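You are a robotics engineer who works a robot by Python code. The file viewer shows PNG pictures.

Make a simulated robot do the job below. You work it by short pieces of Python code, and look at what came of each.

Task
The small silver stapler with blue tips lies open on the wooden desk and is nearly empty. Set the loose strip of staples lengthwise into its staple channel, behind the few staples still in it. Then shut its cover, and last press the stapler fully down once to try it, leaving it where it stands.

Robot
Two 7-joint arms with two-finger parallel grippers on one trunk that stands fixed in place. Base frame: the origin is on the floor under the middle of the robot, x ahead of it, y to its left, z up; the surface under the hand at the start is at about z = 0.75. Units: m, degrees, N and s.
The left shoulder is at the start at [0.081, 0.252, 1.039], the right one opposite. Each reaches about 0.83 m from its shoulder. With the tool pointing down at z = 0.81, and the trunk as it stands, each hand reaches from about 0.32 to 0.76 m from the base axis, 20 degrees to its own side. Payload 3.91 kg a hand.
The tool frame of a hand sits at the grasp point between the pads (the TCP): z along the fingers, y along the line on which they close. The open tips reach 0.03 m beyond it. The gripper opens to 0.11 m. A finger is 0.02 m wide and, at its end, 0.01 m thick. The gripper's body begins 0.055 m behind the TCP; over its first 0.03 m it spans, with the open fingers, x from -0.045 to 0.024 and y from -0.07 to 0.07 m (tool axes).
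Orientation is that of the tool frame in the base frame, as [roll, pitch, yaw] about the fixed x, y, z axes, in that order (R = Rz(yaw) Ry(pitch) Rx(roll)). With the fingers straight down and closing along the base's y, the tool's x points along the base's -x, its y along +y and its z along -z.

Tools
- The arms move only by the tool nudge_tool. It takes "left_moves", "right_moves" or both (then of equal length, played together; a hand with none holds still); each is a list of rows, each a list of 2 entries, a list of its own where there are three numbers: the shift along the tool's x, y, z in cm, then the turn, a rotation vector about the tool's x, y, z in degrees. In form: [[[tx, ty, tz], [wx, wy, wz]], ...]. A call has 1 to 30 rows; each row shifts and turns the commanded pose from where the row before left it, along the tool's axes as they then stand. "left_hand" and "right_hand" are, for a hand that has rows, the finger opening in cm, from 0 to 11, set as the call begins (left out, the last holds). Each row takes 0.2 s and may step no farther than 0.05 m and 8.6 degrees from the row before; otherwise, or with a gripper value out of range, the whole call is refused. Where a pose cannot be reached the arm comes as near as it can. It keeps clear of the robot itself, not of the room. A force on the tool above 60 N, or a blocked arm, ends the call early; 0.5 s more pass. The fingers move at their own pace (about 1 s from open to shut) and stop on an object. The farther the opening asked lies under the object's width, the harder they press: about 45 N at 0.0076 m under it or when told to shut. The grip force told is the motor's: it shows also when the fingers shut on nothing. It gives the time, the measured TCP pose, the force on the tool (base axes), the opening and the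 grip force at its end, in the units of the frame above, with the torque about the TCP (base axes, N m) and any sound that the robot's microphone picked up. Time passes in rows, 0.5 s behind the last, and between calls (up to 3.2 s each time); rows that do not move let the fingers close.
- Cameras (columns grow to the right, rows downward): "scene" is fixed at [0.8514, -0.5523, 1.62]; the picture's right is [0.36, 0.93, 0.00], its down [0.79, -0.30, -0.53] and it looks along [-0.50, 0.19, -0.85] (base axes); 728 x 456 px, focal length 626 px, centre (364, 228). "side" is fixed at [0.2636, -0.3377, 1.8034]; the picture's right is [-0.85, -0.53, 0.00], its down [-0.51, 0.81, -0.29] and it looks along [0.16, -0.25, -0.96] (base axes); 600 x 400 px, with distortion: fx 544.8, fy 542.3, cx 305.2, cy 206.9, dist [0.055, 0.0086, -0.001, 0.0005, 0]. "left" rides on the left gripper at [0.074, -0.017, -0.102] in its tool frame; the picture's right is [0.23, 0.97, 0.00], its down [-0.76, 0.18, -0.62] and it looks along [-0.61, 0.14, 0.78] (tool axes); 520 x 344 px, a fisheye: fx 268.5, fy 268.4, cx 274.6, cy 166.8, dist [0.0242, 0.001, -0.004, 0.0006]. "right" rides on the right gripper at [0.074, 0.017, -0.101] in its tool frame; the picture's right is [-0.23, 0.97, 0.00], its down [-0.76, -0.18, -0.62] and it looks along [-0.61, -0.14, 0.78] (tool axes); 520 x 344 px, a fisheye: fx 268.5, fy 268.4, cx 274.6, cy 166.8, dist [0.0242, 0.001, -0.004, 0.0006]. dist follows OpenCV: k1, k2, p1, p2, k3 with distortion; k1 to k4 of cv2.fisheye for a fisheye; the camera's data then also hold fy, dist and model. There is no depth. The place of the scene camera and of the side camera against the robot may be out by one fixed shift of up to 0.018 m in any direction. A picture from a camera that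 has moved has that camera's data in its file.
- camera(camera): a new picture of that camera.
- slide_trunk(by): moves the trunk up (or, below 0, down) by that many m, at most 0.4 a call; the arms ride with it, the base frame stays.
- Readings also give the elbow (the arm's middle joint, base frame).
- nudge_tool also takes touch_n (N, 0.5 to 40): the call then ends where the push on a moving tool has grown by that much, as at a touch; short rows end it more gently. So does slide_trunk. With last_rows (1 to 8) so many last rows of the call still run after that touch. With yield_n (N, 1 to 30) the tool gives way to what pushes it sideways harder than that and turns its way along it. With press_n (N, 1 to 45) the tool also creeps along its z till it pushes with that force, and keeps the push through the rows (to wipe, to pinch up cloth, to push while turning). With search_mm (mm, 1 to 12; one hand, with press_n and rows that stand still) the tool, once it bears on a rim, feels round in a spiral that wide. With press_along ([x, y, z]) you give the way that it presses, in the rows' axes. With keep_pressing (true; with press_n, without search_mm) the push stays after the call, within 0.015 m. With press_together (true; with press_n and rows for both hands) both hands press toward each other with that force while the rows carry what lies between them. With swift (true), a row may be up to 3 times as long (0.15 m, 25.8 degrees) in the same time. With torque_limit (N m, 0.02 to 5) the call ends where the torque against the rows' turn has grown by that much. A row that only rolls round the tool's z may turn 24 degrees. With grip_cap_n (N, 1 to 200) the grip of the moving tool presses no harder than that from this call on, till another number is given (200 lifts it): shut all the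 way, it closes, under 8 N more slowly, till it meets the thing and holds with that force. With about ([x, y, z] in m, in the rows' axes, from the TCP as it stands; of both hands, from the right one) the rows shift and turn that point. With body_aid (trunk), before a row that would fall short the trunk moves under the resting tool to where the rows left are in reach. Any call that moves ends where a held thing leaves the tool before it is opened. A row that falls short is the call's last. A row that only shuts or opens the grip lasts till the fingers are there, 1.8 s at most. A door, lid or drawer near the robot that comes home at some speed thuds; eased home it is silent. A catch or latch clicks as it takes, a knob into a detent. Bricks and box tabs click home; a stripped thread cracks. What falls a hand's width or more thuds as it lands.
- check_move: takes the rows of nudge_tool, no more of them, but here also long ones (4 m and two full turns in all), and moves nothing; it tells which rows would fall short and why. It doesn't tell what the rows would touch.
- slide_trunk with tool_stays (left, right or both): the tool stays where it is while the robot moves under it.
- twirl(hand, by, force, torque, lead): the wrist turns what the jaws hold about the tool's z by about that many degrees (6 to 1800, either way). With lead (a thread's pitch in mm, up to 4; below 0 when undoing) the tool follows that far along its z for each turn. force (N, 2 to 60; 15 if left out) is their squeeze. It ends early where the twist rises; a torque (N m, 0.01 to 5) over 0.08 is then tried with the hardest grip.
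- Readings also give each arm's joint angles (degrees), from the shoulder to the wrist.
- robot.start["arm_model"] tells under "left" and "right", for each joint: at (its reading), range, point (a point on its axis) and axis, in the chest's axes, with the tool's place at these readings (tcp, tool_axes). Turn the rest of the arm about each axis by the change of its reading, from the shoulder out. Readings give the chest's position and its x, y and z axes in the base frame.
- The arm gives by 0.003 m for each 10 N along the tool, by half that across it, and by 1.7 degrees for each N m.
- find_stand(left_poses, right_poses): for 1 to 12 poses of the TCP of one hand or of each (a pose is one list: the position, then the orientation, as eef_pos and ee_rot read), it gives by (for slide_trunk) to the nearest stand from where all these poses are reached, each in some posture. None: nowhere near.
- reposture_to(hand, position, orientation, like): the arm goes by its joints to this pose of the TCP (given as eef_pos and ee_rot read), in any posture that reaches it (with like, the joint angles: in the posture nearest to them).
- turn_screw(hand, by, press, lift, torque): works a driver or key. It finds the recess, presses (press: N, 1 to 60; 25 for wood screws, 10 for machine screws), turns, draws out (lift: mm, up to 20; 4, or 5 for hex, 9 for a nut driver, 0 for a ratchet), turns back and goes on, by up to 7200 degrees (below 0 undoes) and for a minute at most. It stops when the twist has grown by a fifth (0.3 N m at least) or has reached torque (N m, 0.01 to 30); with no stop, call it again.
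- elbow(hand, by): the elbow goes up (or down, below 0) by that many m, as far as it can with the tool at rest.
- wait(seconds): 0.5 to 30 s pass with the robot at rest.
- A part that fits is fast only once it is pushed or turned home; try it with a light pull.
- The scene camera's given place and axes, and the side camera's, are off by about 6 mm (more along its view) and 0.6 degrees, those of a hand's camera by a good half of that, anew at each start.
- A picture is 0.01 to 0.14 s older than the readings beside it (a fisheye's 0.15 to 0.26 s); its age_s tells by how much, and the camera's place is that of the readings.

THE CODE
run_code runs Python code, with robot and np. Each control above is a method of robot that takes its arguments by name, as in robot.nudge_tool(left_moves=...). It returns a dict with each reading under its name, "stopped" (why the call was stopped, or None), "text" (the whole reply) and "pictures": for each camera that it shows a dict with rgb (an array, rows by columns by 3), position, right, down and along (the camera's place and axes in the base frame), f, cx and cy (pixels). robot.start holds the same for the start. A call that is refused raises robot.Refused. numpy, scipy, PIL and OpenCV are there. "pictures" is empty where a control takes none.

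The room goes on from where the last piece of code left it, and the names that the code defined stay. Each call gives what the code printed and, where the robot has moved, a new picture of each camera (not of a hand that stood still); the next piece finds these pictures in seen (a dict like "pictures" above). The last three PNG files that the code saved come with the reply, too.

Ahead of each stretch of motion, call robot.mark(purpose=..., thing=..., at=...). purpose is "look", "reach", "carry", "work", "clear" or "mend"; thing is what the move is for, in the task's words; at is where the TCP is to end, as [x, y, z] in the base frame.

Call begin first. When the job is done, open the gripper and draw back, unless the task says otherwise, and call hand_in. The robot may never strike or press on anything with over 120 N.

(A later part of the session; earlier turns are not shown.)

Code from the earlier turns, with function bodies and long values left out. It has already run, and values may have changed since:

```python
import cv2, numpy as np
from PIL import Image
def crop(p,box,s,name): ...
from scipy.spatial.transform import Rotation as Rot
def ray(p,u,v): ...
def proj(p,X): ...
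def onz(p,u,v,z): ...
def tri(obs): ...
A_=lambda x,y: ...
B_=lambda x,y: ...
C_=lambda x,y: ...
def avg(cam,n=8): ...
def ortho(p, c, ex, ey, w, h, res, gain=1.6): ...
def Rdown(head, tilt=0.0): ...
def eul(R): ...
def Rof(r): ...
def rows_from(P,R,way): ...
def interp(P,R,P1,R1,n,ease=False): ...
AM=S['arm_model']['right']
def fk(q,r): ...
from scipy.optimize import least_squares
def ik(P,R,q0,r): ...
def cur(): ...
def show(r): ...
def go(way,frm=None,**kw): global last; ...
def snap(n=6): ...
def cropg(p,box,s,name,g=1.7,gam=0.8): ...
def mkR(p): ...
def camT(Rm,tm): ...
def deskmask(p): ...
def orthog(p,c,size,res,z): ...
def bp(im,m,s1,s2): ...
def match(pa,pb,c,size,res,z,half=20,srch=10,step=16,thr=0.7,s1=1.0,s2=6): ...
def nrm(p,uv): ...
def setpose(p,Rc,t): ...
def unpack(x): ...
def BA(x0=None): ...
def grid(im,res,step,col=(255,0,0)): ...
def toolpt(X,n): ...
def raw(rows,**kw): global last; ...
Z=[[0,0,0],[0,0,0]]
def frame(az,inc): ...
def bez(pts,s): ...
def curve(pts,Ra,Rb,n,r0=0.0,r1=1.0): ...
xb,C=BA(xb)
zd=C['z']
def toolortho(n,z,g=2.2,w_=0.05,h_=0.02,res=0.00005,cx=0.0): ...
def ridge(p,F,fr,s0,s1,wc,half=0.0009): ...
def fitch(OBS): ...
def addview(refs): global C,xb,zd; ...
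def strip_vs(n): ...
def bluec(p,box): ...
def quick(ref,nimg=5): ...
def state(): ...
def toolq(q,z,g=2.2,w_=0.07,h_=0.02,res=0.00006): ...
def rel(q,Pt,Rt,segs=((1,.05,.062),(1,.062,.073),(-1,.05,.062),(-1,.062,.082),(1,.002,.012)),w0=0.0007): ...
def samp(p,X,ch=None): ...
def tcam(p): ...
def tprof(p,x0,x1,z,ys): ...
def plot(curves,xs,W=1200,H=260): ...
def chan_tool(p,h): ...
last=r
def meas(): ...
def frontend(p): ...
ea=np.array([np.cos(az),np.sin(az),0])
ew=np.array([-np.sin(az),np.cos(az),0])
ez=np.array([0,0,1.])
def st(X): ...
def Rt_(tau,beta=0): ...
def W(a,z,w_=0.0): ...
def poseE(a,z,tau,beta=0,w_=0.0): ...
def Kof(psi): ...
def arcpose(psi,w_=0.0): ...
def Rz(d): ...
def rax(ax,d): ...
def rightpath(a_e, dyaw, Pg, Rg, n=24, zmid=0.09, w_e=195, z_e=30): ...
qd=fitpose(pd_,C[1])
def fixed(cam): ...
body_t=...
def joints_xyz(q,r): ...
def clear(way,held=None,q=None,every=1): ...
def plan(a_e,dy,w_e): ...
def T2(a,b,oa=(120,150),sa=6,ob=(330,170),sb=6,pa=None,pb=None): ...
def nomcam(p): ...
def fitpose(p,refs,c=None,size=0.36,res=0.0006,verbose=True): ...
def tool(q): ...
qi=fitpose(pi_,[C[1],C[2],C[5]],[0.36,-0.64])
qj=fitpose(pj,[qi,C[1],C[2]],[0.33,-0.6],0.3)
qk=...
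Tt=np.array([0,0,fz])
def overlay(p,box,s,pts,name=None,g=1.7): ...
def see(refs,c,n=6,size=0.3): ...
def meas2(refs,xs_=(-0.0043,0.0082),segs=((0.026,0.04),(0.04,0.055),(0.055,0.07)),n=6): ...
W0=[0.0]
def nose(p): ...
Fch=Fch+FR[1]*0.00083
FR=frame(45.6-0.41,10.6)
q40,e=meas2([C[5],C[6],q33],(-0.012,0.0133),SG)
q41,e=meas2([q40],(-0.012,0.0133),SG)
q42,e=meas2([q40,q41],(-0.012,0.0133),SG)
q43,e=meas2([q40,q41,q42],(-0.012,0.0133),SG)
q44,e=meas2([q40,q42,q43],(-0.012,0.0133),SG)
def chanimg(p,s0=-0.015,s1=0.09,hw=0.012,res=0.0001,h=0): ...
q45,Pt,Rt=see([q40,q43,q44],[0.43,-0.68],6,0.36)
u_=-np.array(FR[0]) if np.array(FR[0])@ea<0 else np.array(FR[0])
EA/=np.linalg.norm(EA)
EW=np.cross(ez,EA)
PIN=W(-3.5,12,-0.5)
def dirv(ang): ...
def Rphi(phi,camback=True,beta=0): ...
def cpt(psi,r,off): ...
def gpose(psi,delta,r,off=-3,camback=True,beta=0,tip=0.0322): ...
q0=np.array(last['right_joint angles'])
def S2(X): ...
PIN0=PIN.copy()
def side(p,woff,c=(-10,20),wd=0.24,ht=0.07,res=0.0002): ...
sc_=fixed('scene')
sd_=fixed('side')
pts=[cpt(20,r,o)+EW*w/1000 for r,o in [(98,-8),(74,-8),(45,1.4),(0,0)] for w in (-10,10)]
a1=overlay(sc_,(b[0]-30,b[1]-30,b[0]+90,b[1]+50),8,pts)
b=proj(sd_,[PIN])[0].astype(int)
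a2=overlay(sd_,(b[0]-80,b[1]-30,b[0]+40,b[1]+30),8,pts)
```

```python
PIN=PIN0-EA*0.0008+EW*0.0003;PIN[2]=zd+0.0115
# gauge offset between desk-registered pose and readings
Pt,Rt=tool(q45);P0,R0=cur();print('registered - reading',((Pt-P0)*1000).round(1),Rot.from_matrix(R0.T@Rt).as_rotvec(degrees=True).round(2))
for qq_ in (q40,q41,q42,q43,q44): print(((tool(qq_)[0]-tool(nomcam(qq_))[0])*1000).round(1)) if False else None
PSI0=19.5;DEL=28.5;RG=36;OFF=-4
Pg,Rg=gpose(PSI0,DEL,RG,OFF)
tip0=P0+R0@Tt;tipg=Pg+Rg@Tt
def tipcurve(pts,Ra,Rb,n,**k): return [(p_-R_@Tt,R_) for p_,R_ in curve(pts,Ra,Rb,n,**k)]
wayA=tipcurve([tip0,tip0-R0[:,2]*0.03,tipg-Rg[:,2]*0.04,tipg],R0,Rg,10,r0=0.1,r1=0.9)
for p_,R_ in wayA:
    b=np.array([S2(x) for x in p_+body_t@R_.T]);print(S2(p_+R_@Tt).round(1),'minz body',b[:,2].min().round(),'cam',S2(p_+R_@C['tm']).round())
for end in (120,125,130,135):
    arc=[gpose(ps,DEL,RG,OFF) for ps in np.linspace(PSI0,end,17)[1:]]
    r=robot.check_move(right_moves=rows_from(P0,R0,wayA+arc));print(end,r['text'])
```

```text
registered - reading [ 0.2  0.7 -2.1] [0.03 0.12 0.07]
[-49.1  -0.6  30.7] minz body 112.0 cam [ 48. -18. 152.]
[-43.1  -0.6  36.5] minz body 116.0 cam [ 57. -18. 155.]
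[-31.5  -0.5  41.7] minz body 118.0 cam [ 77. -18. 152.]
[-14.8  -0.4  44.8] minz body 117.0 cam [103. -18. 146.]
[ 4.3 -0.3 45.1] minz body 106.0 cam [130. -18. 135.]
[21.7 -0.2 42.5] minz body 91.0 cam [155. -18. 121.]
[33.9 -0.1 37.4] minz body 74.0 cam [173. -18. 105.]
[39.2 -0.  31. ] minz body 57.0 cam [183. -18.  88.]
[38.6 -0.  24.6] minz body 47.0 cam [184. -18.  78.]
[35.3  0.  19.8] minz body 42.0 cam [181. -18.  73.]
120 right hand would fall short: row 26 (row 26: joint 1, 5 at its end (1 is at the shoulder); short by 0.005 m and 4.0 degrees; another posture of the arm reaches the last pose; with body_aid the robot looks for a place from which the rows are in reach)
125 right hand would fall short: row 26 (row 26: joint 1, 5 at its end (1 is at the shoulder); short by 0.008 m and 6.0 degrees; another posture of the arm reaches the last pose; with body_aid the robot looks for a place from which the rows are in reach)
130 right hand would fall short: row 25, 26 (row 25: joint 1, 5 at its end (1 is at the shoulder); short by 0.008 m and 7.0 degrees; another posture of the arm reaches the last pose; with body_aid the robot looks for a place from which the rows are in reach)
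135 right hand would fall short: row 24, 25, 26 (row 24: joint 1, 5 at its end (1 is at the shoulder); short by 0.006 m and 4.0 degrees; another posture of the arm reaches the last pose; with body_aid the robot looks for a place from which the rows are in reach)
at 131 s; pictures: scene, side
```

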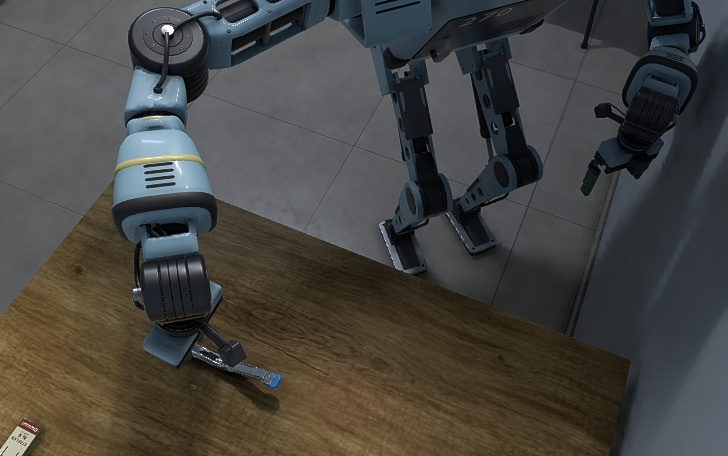

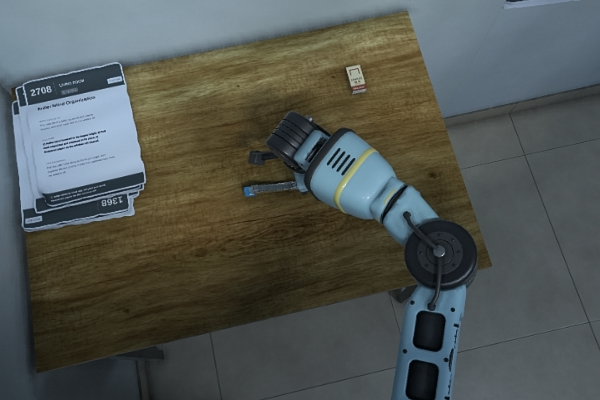

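```python
lo=np.array(AM['range'])[:,0];hi=np.array(AM['range'])[:,1]
def ik_j1(P,R,j1,q0):
    def f(x):
        p,Rr=fk(np.r_[j1,x],last);return np.r_[(p-P)*1000,Rot.from_matrix(Rr.T@R).as_rotvec(degrees=True)*5]
    s=least_squares(f,q0[1:]);return np.r_[j1,s.x],np.linalg.norm(s.fun)
def selfmotion(P,R,q0,n=60,step=4):
    q,e=ik(P,R,q0,last);out=[]
    def f(q):
        p,Rr=fk(q,last);return np.r_[(p-P)*1000,Rot.from_matrix(Rr.T@R).as_rotvec(degrees=True)*5]
    for sg in (1,-1):
        x=q.copy();prev=None;o=[]
        for i in range(n):
            J=np.stack([(f(x+np.eye(7)[k]*0.01)-f(x))/0.01 for k in range(7)],1);v=np.linalg.svd(J)[2][-1]
            if prev is None: v=v*np.sign(v[0])*sg
            elif v@prev<0: v=-v
            prev=v;x=x+v*step
            for _ in range(2): x=x-np.linalg.pinv(J)@f(x)
            o.append(x.copy())
        out=o if sg==1 else o[::-1]+[q]+out
    return out
q=q0.copy()
for phi in (48,70,100,120,135,150,160):
    P,R=gpose(phi-DEL,DEL,RG,OFF)
    qs={48:[-48,134,50,54,89,-97,139],70:[-40,120,55,66,93,-89,138],100:[-36,101,61,71,105,-77,125],120:[-39,93,63,68,123,-70,108],135:[-43,91,60,61,145,-68,90],150:[35,73,5,51,134,-82,88],160:[43,68,4,40,135,-89,82]}[phi]
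    print('phi',phi)
    for x in selfmotion(P,R,np.array(qs,float),n=48)[::8]:
        ok=((x>lo)&(x<hi)).all()
        print('  ',x.round(),'OK' if ok else '--',S2(joints_xyz(x,last)[3]).round())
```

```text
phi 48
   [ -96.  152.  180.   54.  -25. -121.  100.] -- [ 48. 271. 126.]
   [ -95.  144.  161.   54.   -2. -123.  110.] -- [ 17. 256. 144.]
   [ -90.  137.  142.   54.   19. -122.  120.] -- [ -6. 243. 170.]
   [ -82.  132.  120.   54.   39. -118.  129.] -- [-19. 232. 202.]
   [ -71.  130.   97.   54.   56. -112.  135.] -- [-21. 225. 235.]
   [ -60.  130.   73.   54.   72. -105.  138.] OK [-15. 221. 269.]
   [-49. 134.  49.  54.  88. -97. 140.] OK [  3. 221. 302.]
   [-42. 141.  26.  54. 106. -87. 138.] OK [ 31. 225. 330.]
   [-39. 150.   5.  54. 126. -78. 134.] -- [ 70. 236. 348.]
   [-40. 159. -14.  54. 147. -71. 126.] -- [112. 250. 350.]
   [-44. 168. -32.  54. 169. -68. 117.] -- [150. 267. 337.]
   [-50. 175. -50.  54. 192. -68. 106.] -- [179. 282. 310.]
   [-58. 179. -69.  54. 214. -71.  96.] -- [197. 295. 273.]
phi 70
   [-101.  145.  187.   66.   -1. -124.  102.] -- [  0. 265. 124.]
   [-100.  135.  170.   66.   21. -122.  115.] -- [-42. 254. 147.]
   [ -95.  126.  151.   66.   41. -117.  125.] -- [-73. 244. 181.]
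   [ -85.  120.  128.   66.   57. -110.  132.] -- [-91. 237. 219.]
   [ -71.  116.  104.   66.   70. -103.  135.] -- [-97. 233. 255.]
   [-56. 116.  79.  66.  81. -95. 137.] OK [-95. 230. 288.]
   [-41. 119.  54.  66.  92. -88. 138.] OK [-84. 229. 323.]
   [-30. 126.  31.  66. 106. -78. 136.] OK [-62. 231. 360.]
   [-24. 135.   9.  66. 124. -68. 131.] OK [-23. 236. 393.]
   [-24. 146.  -8.  66. 145. -60. 122.] OK [ 26. 245. 411.]
   [-28. 156. -23.  66. 168. -55. 110.] -- [ 76. 256. 411.]
   [-33. 165. -38.  66. 191. -55.  97.] -- [122. 267. 395.]
   [-40. 172. -53.  66. 214. -60.  85.] -- [160. 278. 364.]
phi 100
   [-111.  132.  196.   71.   41. -117.  112.] -- [-88. 271. 130.]
   [-114.  120.  180.   71.   61. -107.  121.] -- [-138.  270.  167.]
   [-109.  109.  159.   71.   78.  -96.  125.] -- [-168.  268.  214.]
   [-95. 103. 134.  71.  88. -88. 126.] -- [-178.  266.  248.]
   [-76. 101. 110.  71.  95. -83. 126.] -- [-181.  265.  271.]
   [-57. 100.  85.  71. 100. -79. 125.] OK [-180.  264.  288.]
   [-37. 101.  61.  71. 105. -75. 124.] OK [-178.  263.  307.]
   [-20. 105.  36.  71. 113. -70. 122.] OK [-171.  262.  333.]
   [ -9. 113.  13.  71. 128. -62. 117.] OK [-151.  260.  371.]
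   [ -7. 123.  -5.  71. 148. -54. 107.] OK [-112.  257.  409.]
   [-11. 134. -18.  71. 172. -50.  94.] -- [-65. 255. 432.]
   [-16. 143. -29.  71. 195. -51.  79.] -- [-14. 254. 438.]
   [-23. 152. -41.  71. 219. -56.  66.] -- [ 40. 254. 427.]
phi 120
   [-127.  119.  196.   68.   77.  -99.  113.] -- [-168.  291.  155.]
   [-132.  106.  180.   68.   97.  -86.  114.] -- [-203.  292.  208.]
   [-123.   97.  158.   68.  111.  -76.  112.] -- [-214.  289.  253.]
   [-104.   94.  133.   68.  117.  -73.  110.] -- [-215.  288.  270.]
   [-83.  94. 109.  68. 120. -71. 109.] -- [-214.  287.  278.]
   [-61.  93.  86.  68. 122. -70. 109.] OK [-214.  286.  285.]
   [-40.  94.  62.  68. 124. -68. 108.] OK [-213.  286.  292.]
   [-19.  95.  38.  68. 128. -67. 106.] OK [-211.  284.  302.]
   [ -2.  99.  14.  68. 137. -63. 102.] OK [-204.  281.  324.]
   [  1. 109.  -5.  68. 157. -57.  92.] OK [-179.  273.  365.]
   [ -4. 120. -17.  68. 181. -55.  79.] -- [-139.  263.  398.]
   [-11. 129. -28.  68. 204. -57.  65.] -- [-90. 253. 415.]
   [-20. 139. -39.  68. 227. -65.  54.] -- [-34. 244. 414.]
phi 135
   [-141.  110.  193.   62.  107.  -85.  104.] -- [-209.  305.  186.]
   [-145.   99.  177.   62.  128.  -74.   98.] -- [-225.  300.  239.]
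   [-131.   93.  153.   62.  139.  -69.   94.] -- [-225.  296.  266.]
   [-110.   92.  129.   62.  142.  -68.   92.] -- [-224.  295.  274.]
   [-88.  92. 106.  62. 144. -68.  92.] -- [-223.  294.  278.]
   [-66.  92.  82.  62. 145. -67.  91.] OK [-222.  293.  281.]
   [-44.  92.  59.  62. 147. -67.  90.] OK [-221.  292.  284.]
   [-23.  93.  36.  62. 149. -66.  89.] OK [-220.  291.  290.]
   [ -4.  96.  11.  62. 157. -65.  85.] OK [-214.  287.  305.]
   [ -2. 105.  -7.  62. 178. -62.  74.] -- [-191.  275.  342.]
   [ -9. 115. -19.  62. 201. -64.  62.] -- [-151.  260.  370.]
   [-18. 125. -31.  62. 225. -71.  51.] -- [-101.  245.  382.]
   [-29. 135. -43.  62. 247. -81.  44.] -- [-47. 231. 372.]
phi 150
   [ 137.   84. -140.   51.  180.  -73.   69.] -- [-207.  282.  282.]
   [ 118.   86. -115.   51.  175.  -73.   71.] -- [-212.  285.  273.]
   [ 97.  86. -91.  51. 171. -73.  73.] -- [-214.  288.  266.]
   [ 76.  86. -67.  51. 167. -73.  75.] -- [-216.  290.  260.]
   [ 56.  84. -43.  51. 162. -74.  77.] OK [-219.  293.  251.]
   [ 40.  81. -18.  51. 152. -76.  81.] OK [-221.  299.  233.]
   [ 36.  73.   4.  51. 133. -81.  88.] OK [-216.  306.  196.]
   [ 42.  63.  21.  51. 111. -90.  94.] OK [-194.  308.  154.]
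   [  51.   54.   36.   51.   89. -101.   96.] OK [-157.  303.  124.]
   [  62.   46.   50.   51.   66. -112.   93.] OK [-112.  290.  112.]
   [  73.   41.   63.   51.   42. -121.   87.] -- [-71. 274. 118.]
   [  84.   38.   76.   51.   17. -125.   77.] -- [-39. 258. 139.]
   [  94.   37.   88.   51.   -8. -126.   65.] -- [-18. 243. 170.]
phi 160
   [ 123.   78. -145.   42.  207.  -84.   57.] -- [-181.  266.  266.]
   [ 108.   80. -119.   42.  196.  -83.   61.] -- [-191.  273.  255.]
   [ 91.  81. -94.  42. 188. -82.  64.] -- [-197.  279.  246.]
   [ 73.  81. -69.  42. 180. -82.  67.] -- [-202.  284.  236.]
   [ 57.  79. -43.  42. 170. -82.  71.] -- [-205.  289.  222.]
   [ 45.  74. -18.  42. 155. -84.  76.] OK [-206.  296.  201.]
   [ 43.  67.   4.  42. 135. -88.  82.] OK [-198.  302.  172.]
   [ 47.  59.  23.  42. 113. -96.  87.] OK [-177.  303.  143.]
   [  55.   52.   40.   42.   90. -105.   89.] OK [-146.  297.  124.]
   [  64.   47.   56.   42.   66. -113.   87.] OK [-111.  285.  119.]
   [  75.   43.   71.   42.   41. -120.   81.] -- [-81. 270. 128.]
   [  84.   41.   85.   42.   16. -124.   73.] -- [-60. 256. 148.]
   [  94.   42.   99.   42.   -9. -125.   63.] -- [-48. 243. 175.]
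at 131 s; pictures: none, as the robot has not moved
```

```python
DEL=26.5
Pg,Rg=gpose(PSI0,DEL,RG,OFF)
P0,R0=tool(q45);tip0=P0+R0@Tt;tipg=Pg+Rg@Tt
wayA=tipcurve([tip0,tip0-R0[:,2]*0.03,tipg-Rg[:,2]*0.04,tipg],R0,Rg,11,r0=0.1,r1=0.9)
arc=[gpose(ps,DEL,RG,OFF) for ps in np.linspace(PSI0,112,15)[1:]]
print(robot.check_move(right_moves=rows_from(P0,R0,wayA+arc))['text'])
print('min body z',min(S2(x)[2] for x in Pg+body_t@Rg.T))
robot.mark(purpose='reach',thing='cover of the stapler',at=list(map(float,Pg)))
r=go(wayA+[wayA[-1]]*2,frm=(P0,R0),right_hand=3.0,grip_cap_n=30)
q46,Pt,Rt=see([q45,q40,C[5],C[1]],[0.47,-0.65],6,0.36)
print('tip',S2(Pt+Rt@Tt).round(2),'want',S2(tipg).round(2),'rot',Rot.from_matrix(Rt.T@Rg).as_rotvec(degrees=True).round(2),'reading tip',S2(cur()[0]+cur()[1]@Tt).round(1))
pts=[cpt(PSI0,r_,o)+EW*w/1000 for r_,o,ww in [(98,-7,10),(74,-7,10),(60,1.5,8),(45,1.5,8),(30,1.5,8),(0,0,9)] for w in (-ww,ww)]
overlay(q46,(170,0,390,260),4,pts,'a.png')
```

```text
every row is in reach
min body z 36.59719934357519
stopped: None | t 133.4 pos [0.5249, -0.5903, 0.7908] rot [-179.8, 43.5, 45.4] F [0.1, -0.5, -0.2] M [0.04, 0.0, 0.01] w 0.0301 gf 0.0 q [-49.8, 135.4, 48.3, 52.5, 88.7, -97.4, 139.3]
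  > right joints allow a turn about the tool's z of: [30.0, -310.0]
fit 442 0.029 vs nominal mm [ 2.   0.5 -1.1]
tip [36.96  0.14 19.4 ] want [35.29 -0.   19.76] rot [-0.02 -0.36  0.07] reading tip [35.3  0.3 20.9]
at 133 s; pictures: scene, right, side, a.png
```

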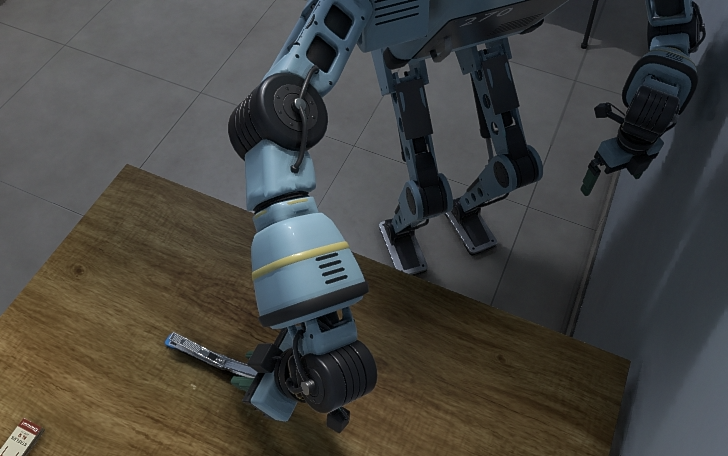

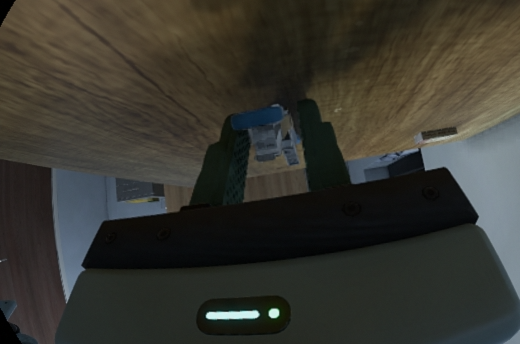

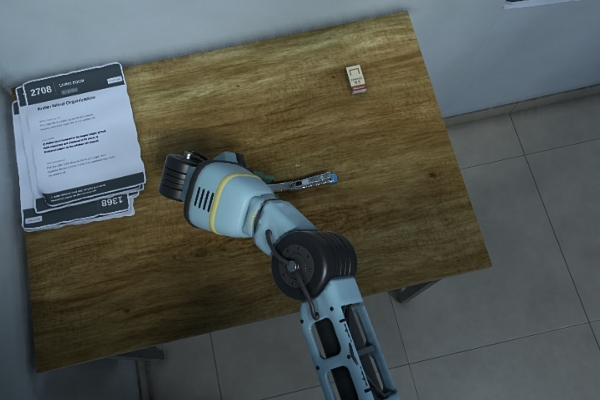

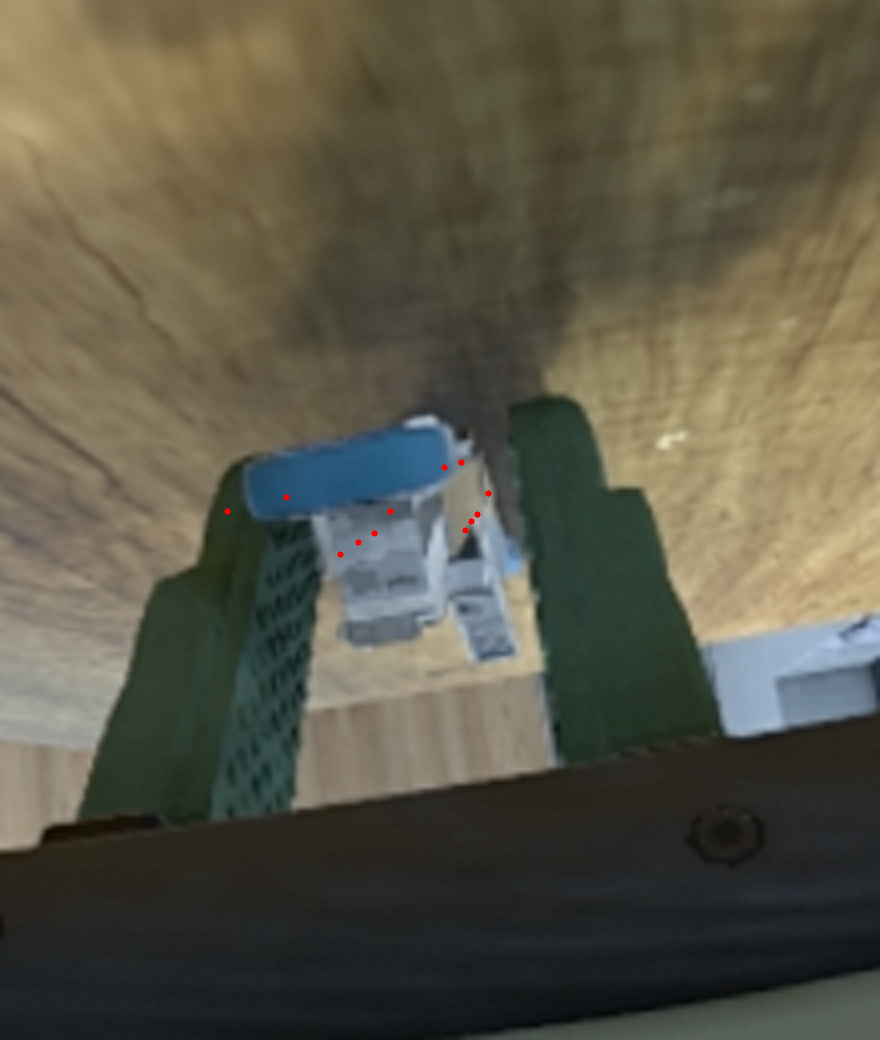

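```python
sc_=fixed('scene');sd_=fixed('side')
Image.fromarray(np.vstack([chanimg(sc_),chanimg(sd_),chanimg(q46),chanimg(q45)])).save('a.png')
b=proj(sc_,[Fch])[0].astype(int);cropg(sc_,(b[0]-20,b[1]-20,b[0]+90,b[1]+60),9,'b.png')
```

```text
at 133 s; pictures: a.png, b.png
```

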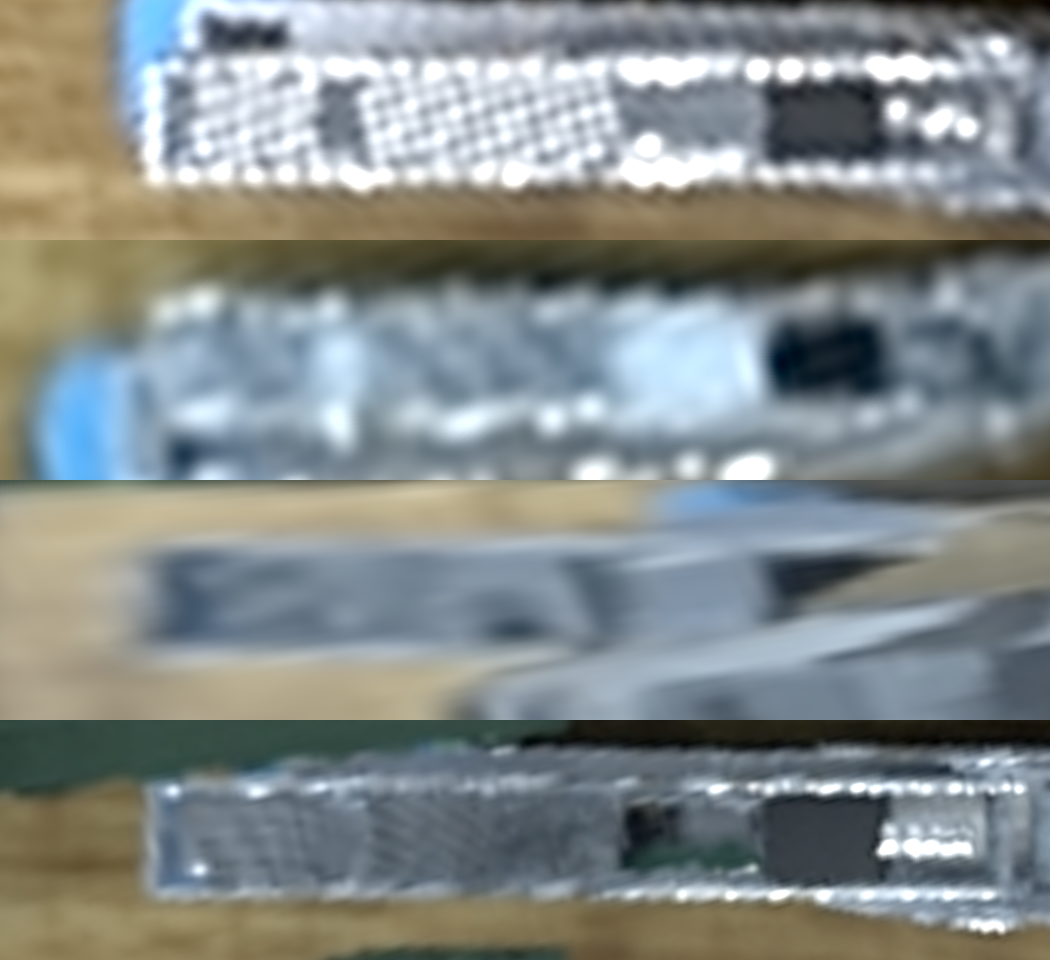

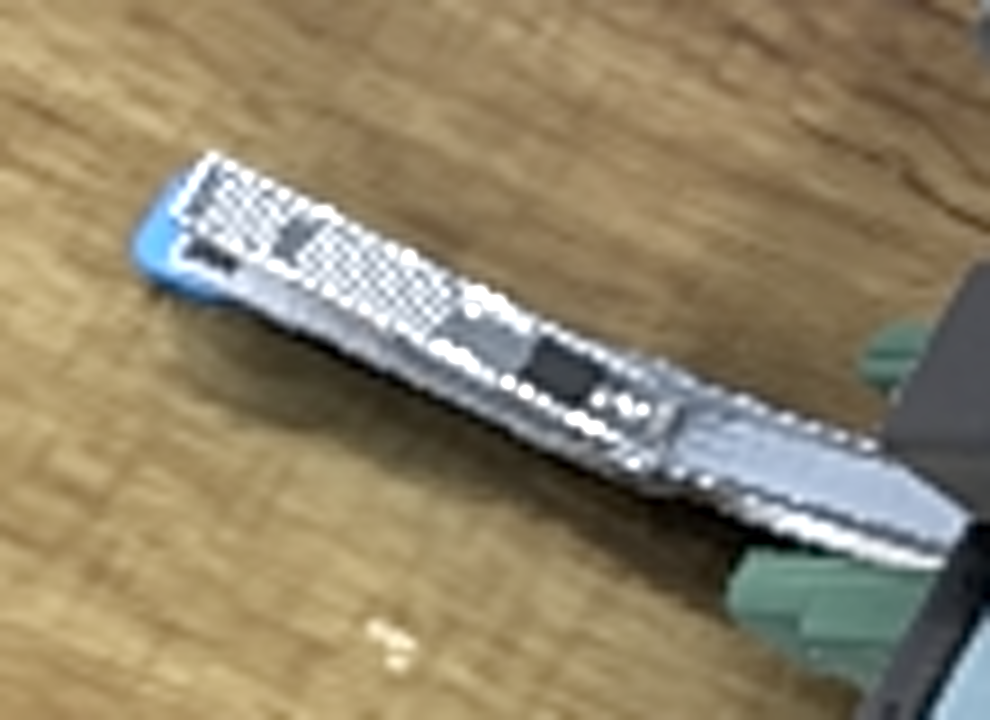

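```python
robot.mark(purpose='reach',thing='cover of the stapler',at=list(map(float,cur()[0])))
r=raw([Z]*3,right_hand=0.0,grip_cap_n=30)
print(r['right_mean force'])
q47,Pt,Rt=see([q46,q45],[0.47,-0.65],6,0.36)
print('tip',S2(Pt+Rt@Tt).round(2),'reading tip',S2(cur()[0]+cur()[1]@Tt).round(1))
overlay(q47,(170,0,390,260),4,pts,'a.png')
sc2=fixed('scene');Image.fromarray(np.vstack([chanimg(sc_),chanimg(sc2)])).save('b.png')
```

```text
stopped: None | t 135.0 pos [0.5249, -0.5904, 0.7907] rot [180.0, 43.8, 45.3] F [0.1, 0.8, 0.4] M [0.0, 0.0, -0.02] w 0.014 gf 26.6 q [-49.9, 135.5, 48.2, 52.5, 88.7, -97.4, 139.5]
  > right joints allow a turn about the tool's z of: [30.0, -310.0]
[-0.04, 0.12, -0.09]
fit 370 0.024 vs nominal mm [ 2.3  1.4 -1.1]
tip [36.81  0.02 19.43] reading tip [35.1  0.1 21. ]
at 135 s; pictures: scene, right, side, a.png, b.png
```

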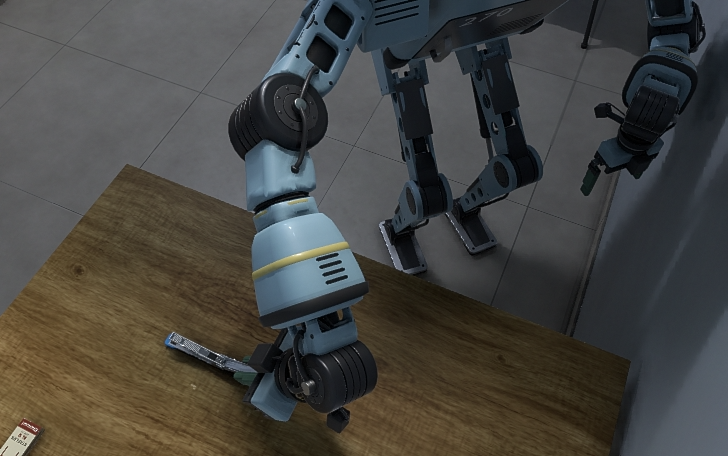

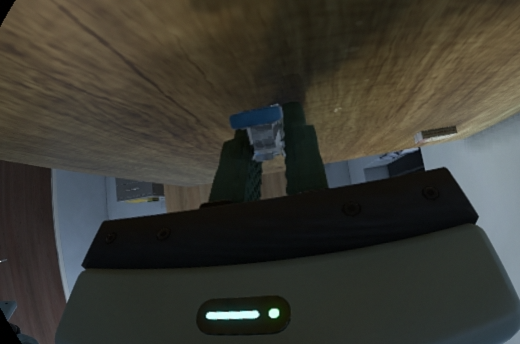

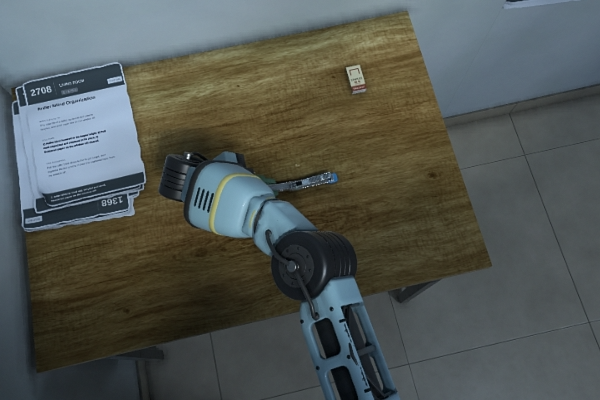

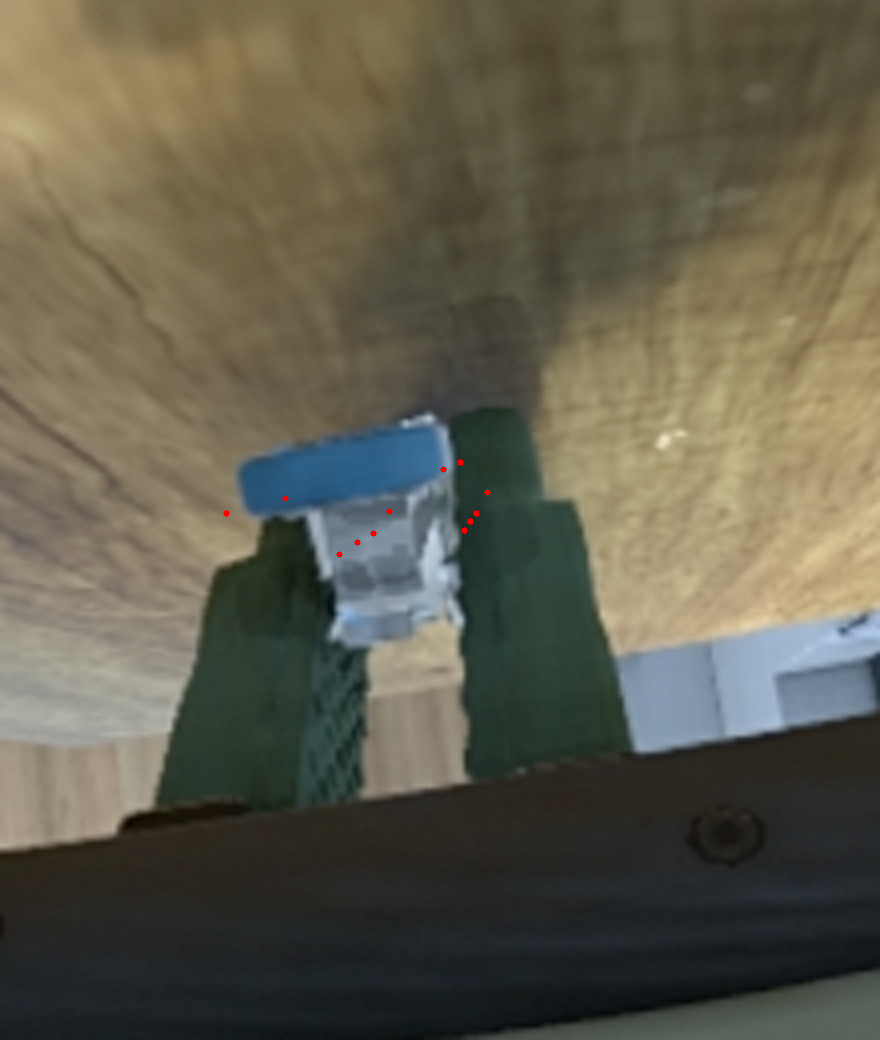

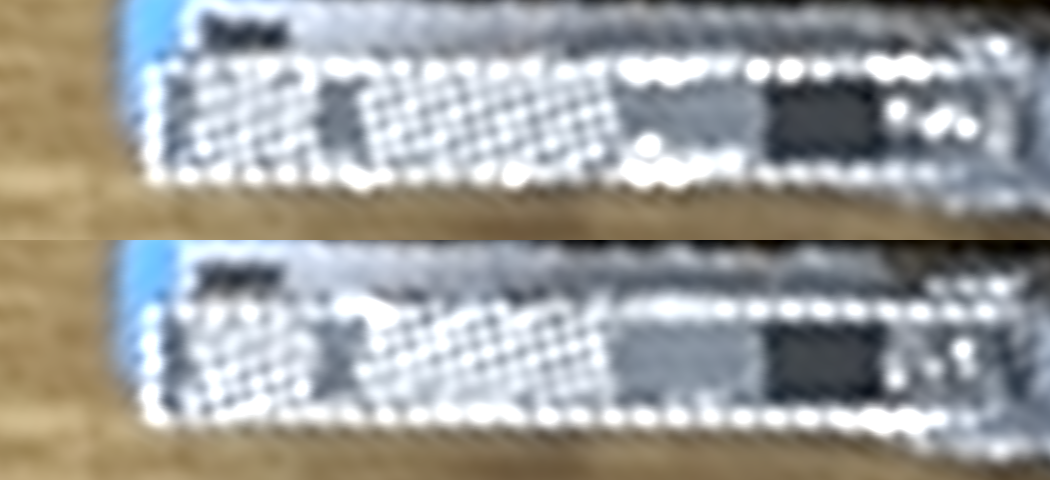

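```python
Pg1=Pt-EA*0.0005+ez*0.0002;Rg1=Rt.copy()
def about(P,R,deg,c=None,lift=0.0):
    c=PIN if c is None else c
    Q=Rot.from_rotvec(-EW*np.radians(deg)).as_matrix()
    return c+Q@(P-c)+ez*lift,Q@R
print(S2(about(Pg1,Rg1,40)[0]).round(1),S2(Pg1).round(1))
angs=[2,6,11,17,23,29,35,40]
way=[about(Pg1,Rg1,a_,lift=0.0003*min(1,a_/20)) for a_ in angs]
robot.mark(purpose='work',thing='swing the cover shut',at=list(map(float,about(Pg1,Rg1,92)[0])))
r=go(way+[way[-1]]*2,frm=(Pg1,Rg1))
print(r['right_mean force'])
q48,Pt,Rt=see([q46,q45,q40,C[1]],[0.47,-0.65],6,0.36)
pin_t=Rg1.T@(PIN-Pg1)
print('pin now',S2(Pt+Rt@pin_t).round(2),'by reading',S2(cur()[0]+cur()[1]@pin_t).round(1),'rot err',Rot.from_matrix(Rt.T@way[-1][1]).as_rotvec(degrees=True).round(2))
a=cropg(q47,(190,40,370,220),4,None);b=cropg(q48,(190,40,370,220),4,None);Image.fromarray(np.hstack([a,b])).save('a.png')
sc3=fixed('scene');sd3=fixed('side');Image.fromarray(np.vstack([chanimg(sc2),chanimg(sc3),chanimg(sd_),chanimg(sd3)])).save('b.png')
```

```text
[24.8  0.1 73.2] [58.6  0.1 42.8]
stopped: None | t 137.1 pos [0.5012, -0.6154, 0.8216] rot [-179.9, 3.8, 45.2] F [1.1, -0.5, 0.3] M [-0.03, 0.04, 0.03] w 0.014 gf 26.2 q [-39.4, 108.6, 60.5, 70.4, 96.9, -81.9, 132.0]
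  > right joints allow a turn about the tool's z of: [40.0, -300.0]
[0.38, 0.18, 0.23]
fit 660 0.033 vs nominal mm [ 1.2 -0.9 -0. ]
pin now [-1.4   0.3  12.85] by reading [-1.8 -0.5 13.4] rot err [-0.06 -0.25 -0.04]
at 137 s; pictures: scene, right, side, a.png, b.png
```

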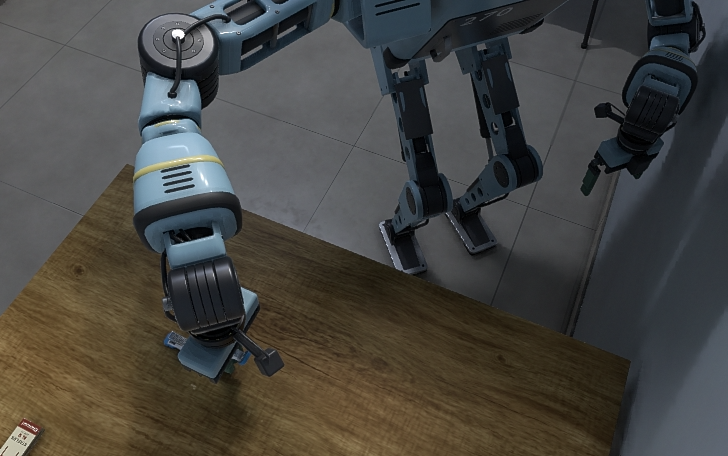

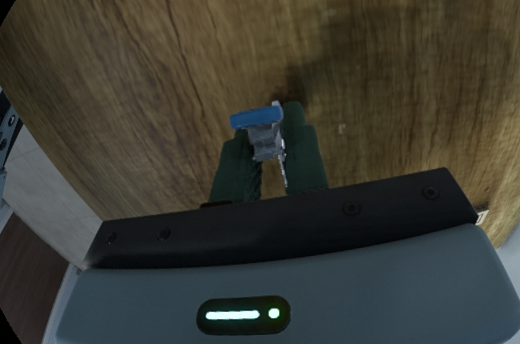

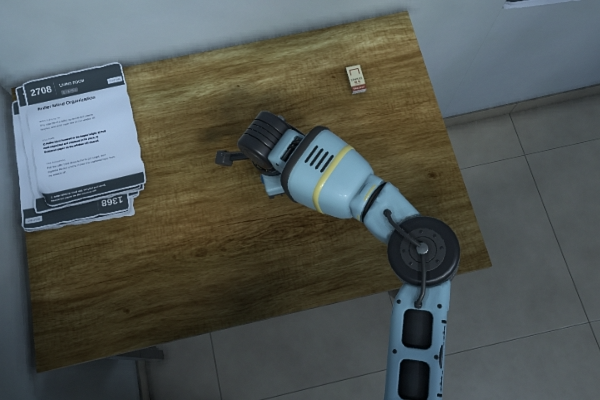

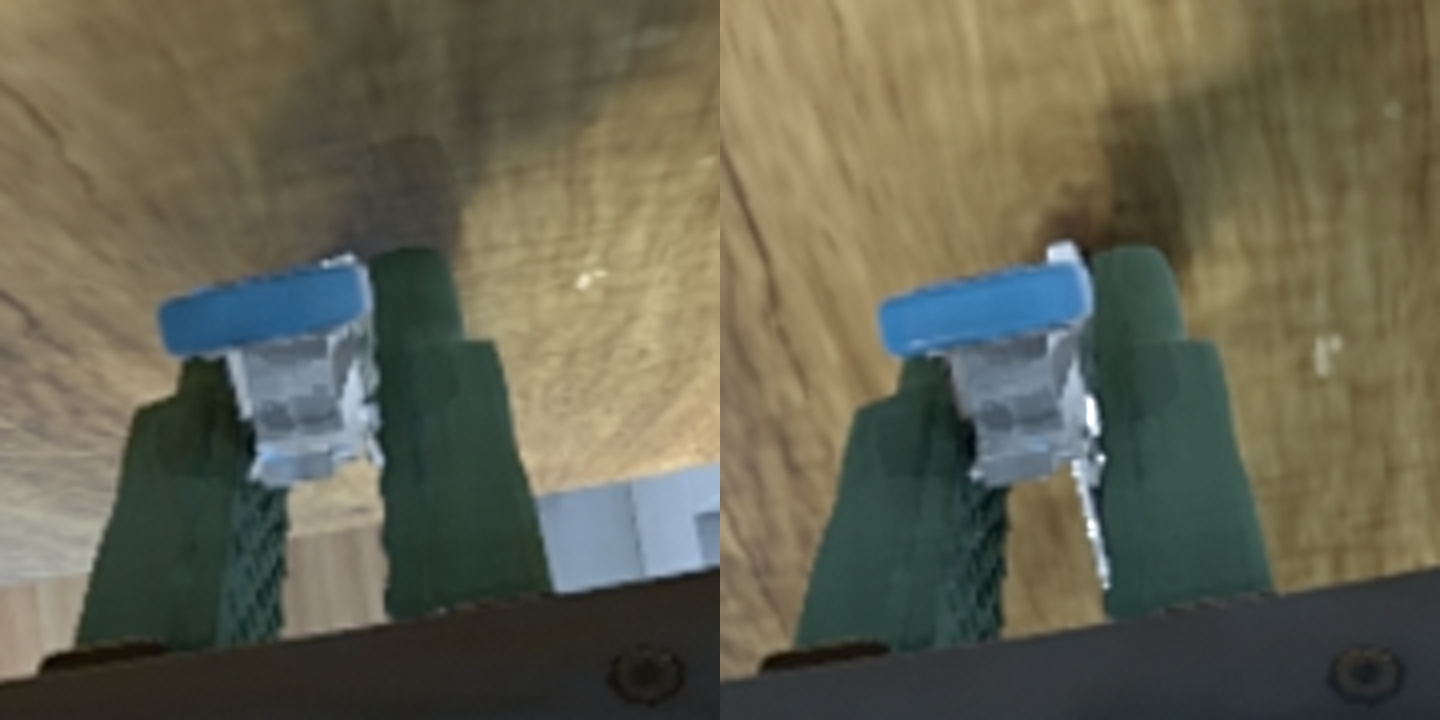

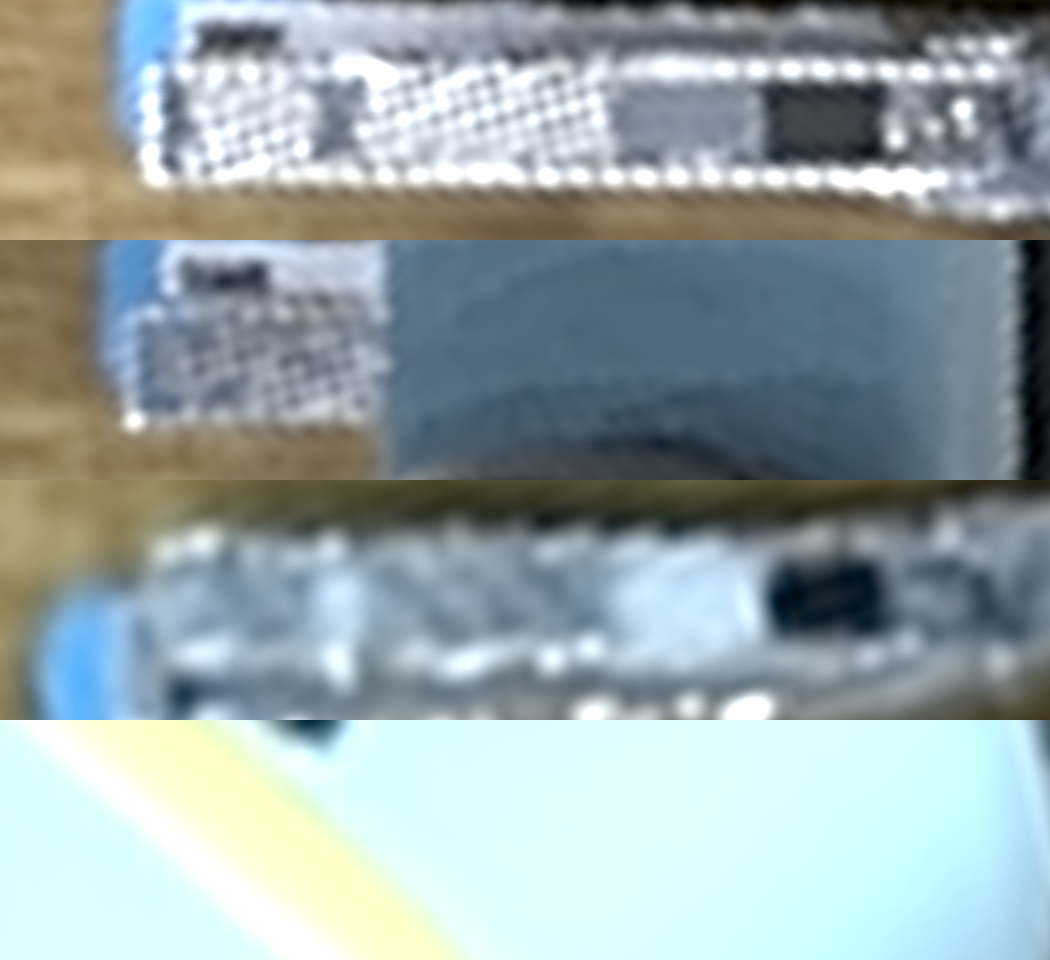

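```python
Pc,Rc=Pt.copy(),Rt.copy();pin_now=Pc+Rc@pin_t
angs=[3,8,14,20,26,32,38,44,49,52,53]
way=[]
for a_ in angs:
    p_,R_=about(Pc,Rc,a_,c=pin_now);f=a_/53
    way.append((p_+f*(EA*0.0010-ez*0.0011),R_))
print(robot.check_move(right_moves=rows_from(Pc,Rc,way))['text'])
for extra in (56,59,62):
    print(extra,robot.check_move(right_moves=rows_from(Pc,Rc,way+[about(Pc,Rc,extra,c=pin_now)]))['text'][:150])
```

```text
every row is in reach
56 every row is in reach
59 every row is in reach
62 right hand would fall short: row 12 (row 12: joint 1, 5 at its end (1 is at the shoulder); short by 0.004 m and 3.0 degrees; another posture of the ar
at 137 s; pictures: scene, side
```

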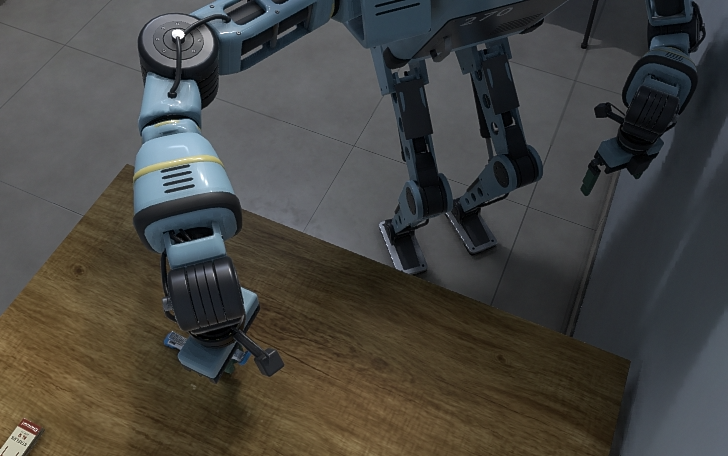

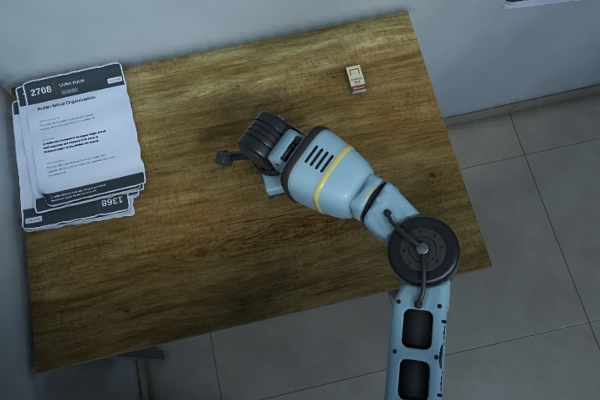

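```python
r=go(way+[way[-1]]*2,frm=(Pc,Rc))
print(r['right_mean force'])
q49,Pt,Rt=see([q48,q46,q45,C[1]],[0.50,-0.62],6,0.36)
print('pin now',S2(Pt+Rt@pin_t).round(2),'by reading',S2(cur()[0]+cur()[1]@pin_t).round(1),'rot err',Rot.from_matrix(Rt.T@way[-1][1]).as_rotvec(degrees=True).round(2))
a=cropg(q48,(190,40,370,220),4,None);b=cropg(q49,(190,40,370,220),4,None);Image.fromarray(np.hstack([a,b])).save('a.png')
sc4=fixed('scene');sd4=fixed('side')
b=proj(sc4,[PIN])[0].astype(int);a1=cropg(sc4,(b[0]-90,b[1]-70,b[0]+30,b[1]+25),8,'b.png')
b=proj(sd4,[PIN])[0].astype(int);a2=cropg(sd4,(b[0]-30,b[1]-40,b[0]+80,b[1]+30),8,'c.png')
```

```text
stopped: None | t 139.8 pos [0.461, -0.6563, 0.8181] rot [-179.8, -49.8, 44.7] F [-0.5, 0.0, 4.9] M [0.08, -0.14, 0.0] w 0.0141 gf 26.7 q [-48.4, 92.1, 60.5, 59.2, 154.7, -67.7, 84.9]
  > right joints allow a turn about the tool's z of: [80.0, -250.0]
[0.3, 0.24, 4.07]
fit 673 0.048 vs nominal mm [-0.5 -2.3 -0.9]
pin now [-1.89 -0.35 12.51] by reading [ 0.6 -1.  15.1] rot err [ 0.16 -0.52 -0.35]
at 140 s; pictures: scene, right, side, a.png, b.png, c.png
```

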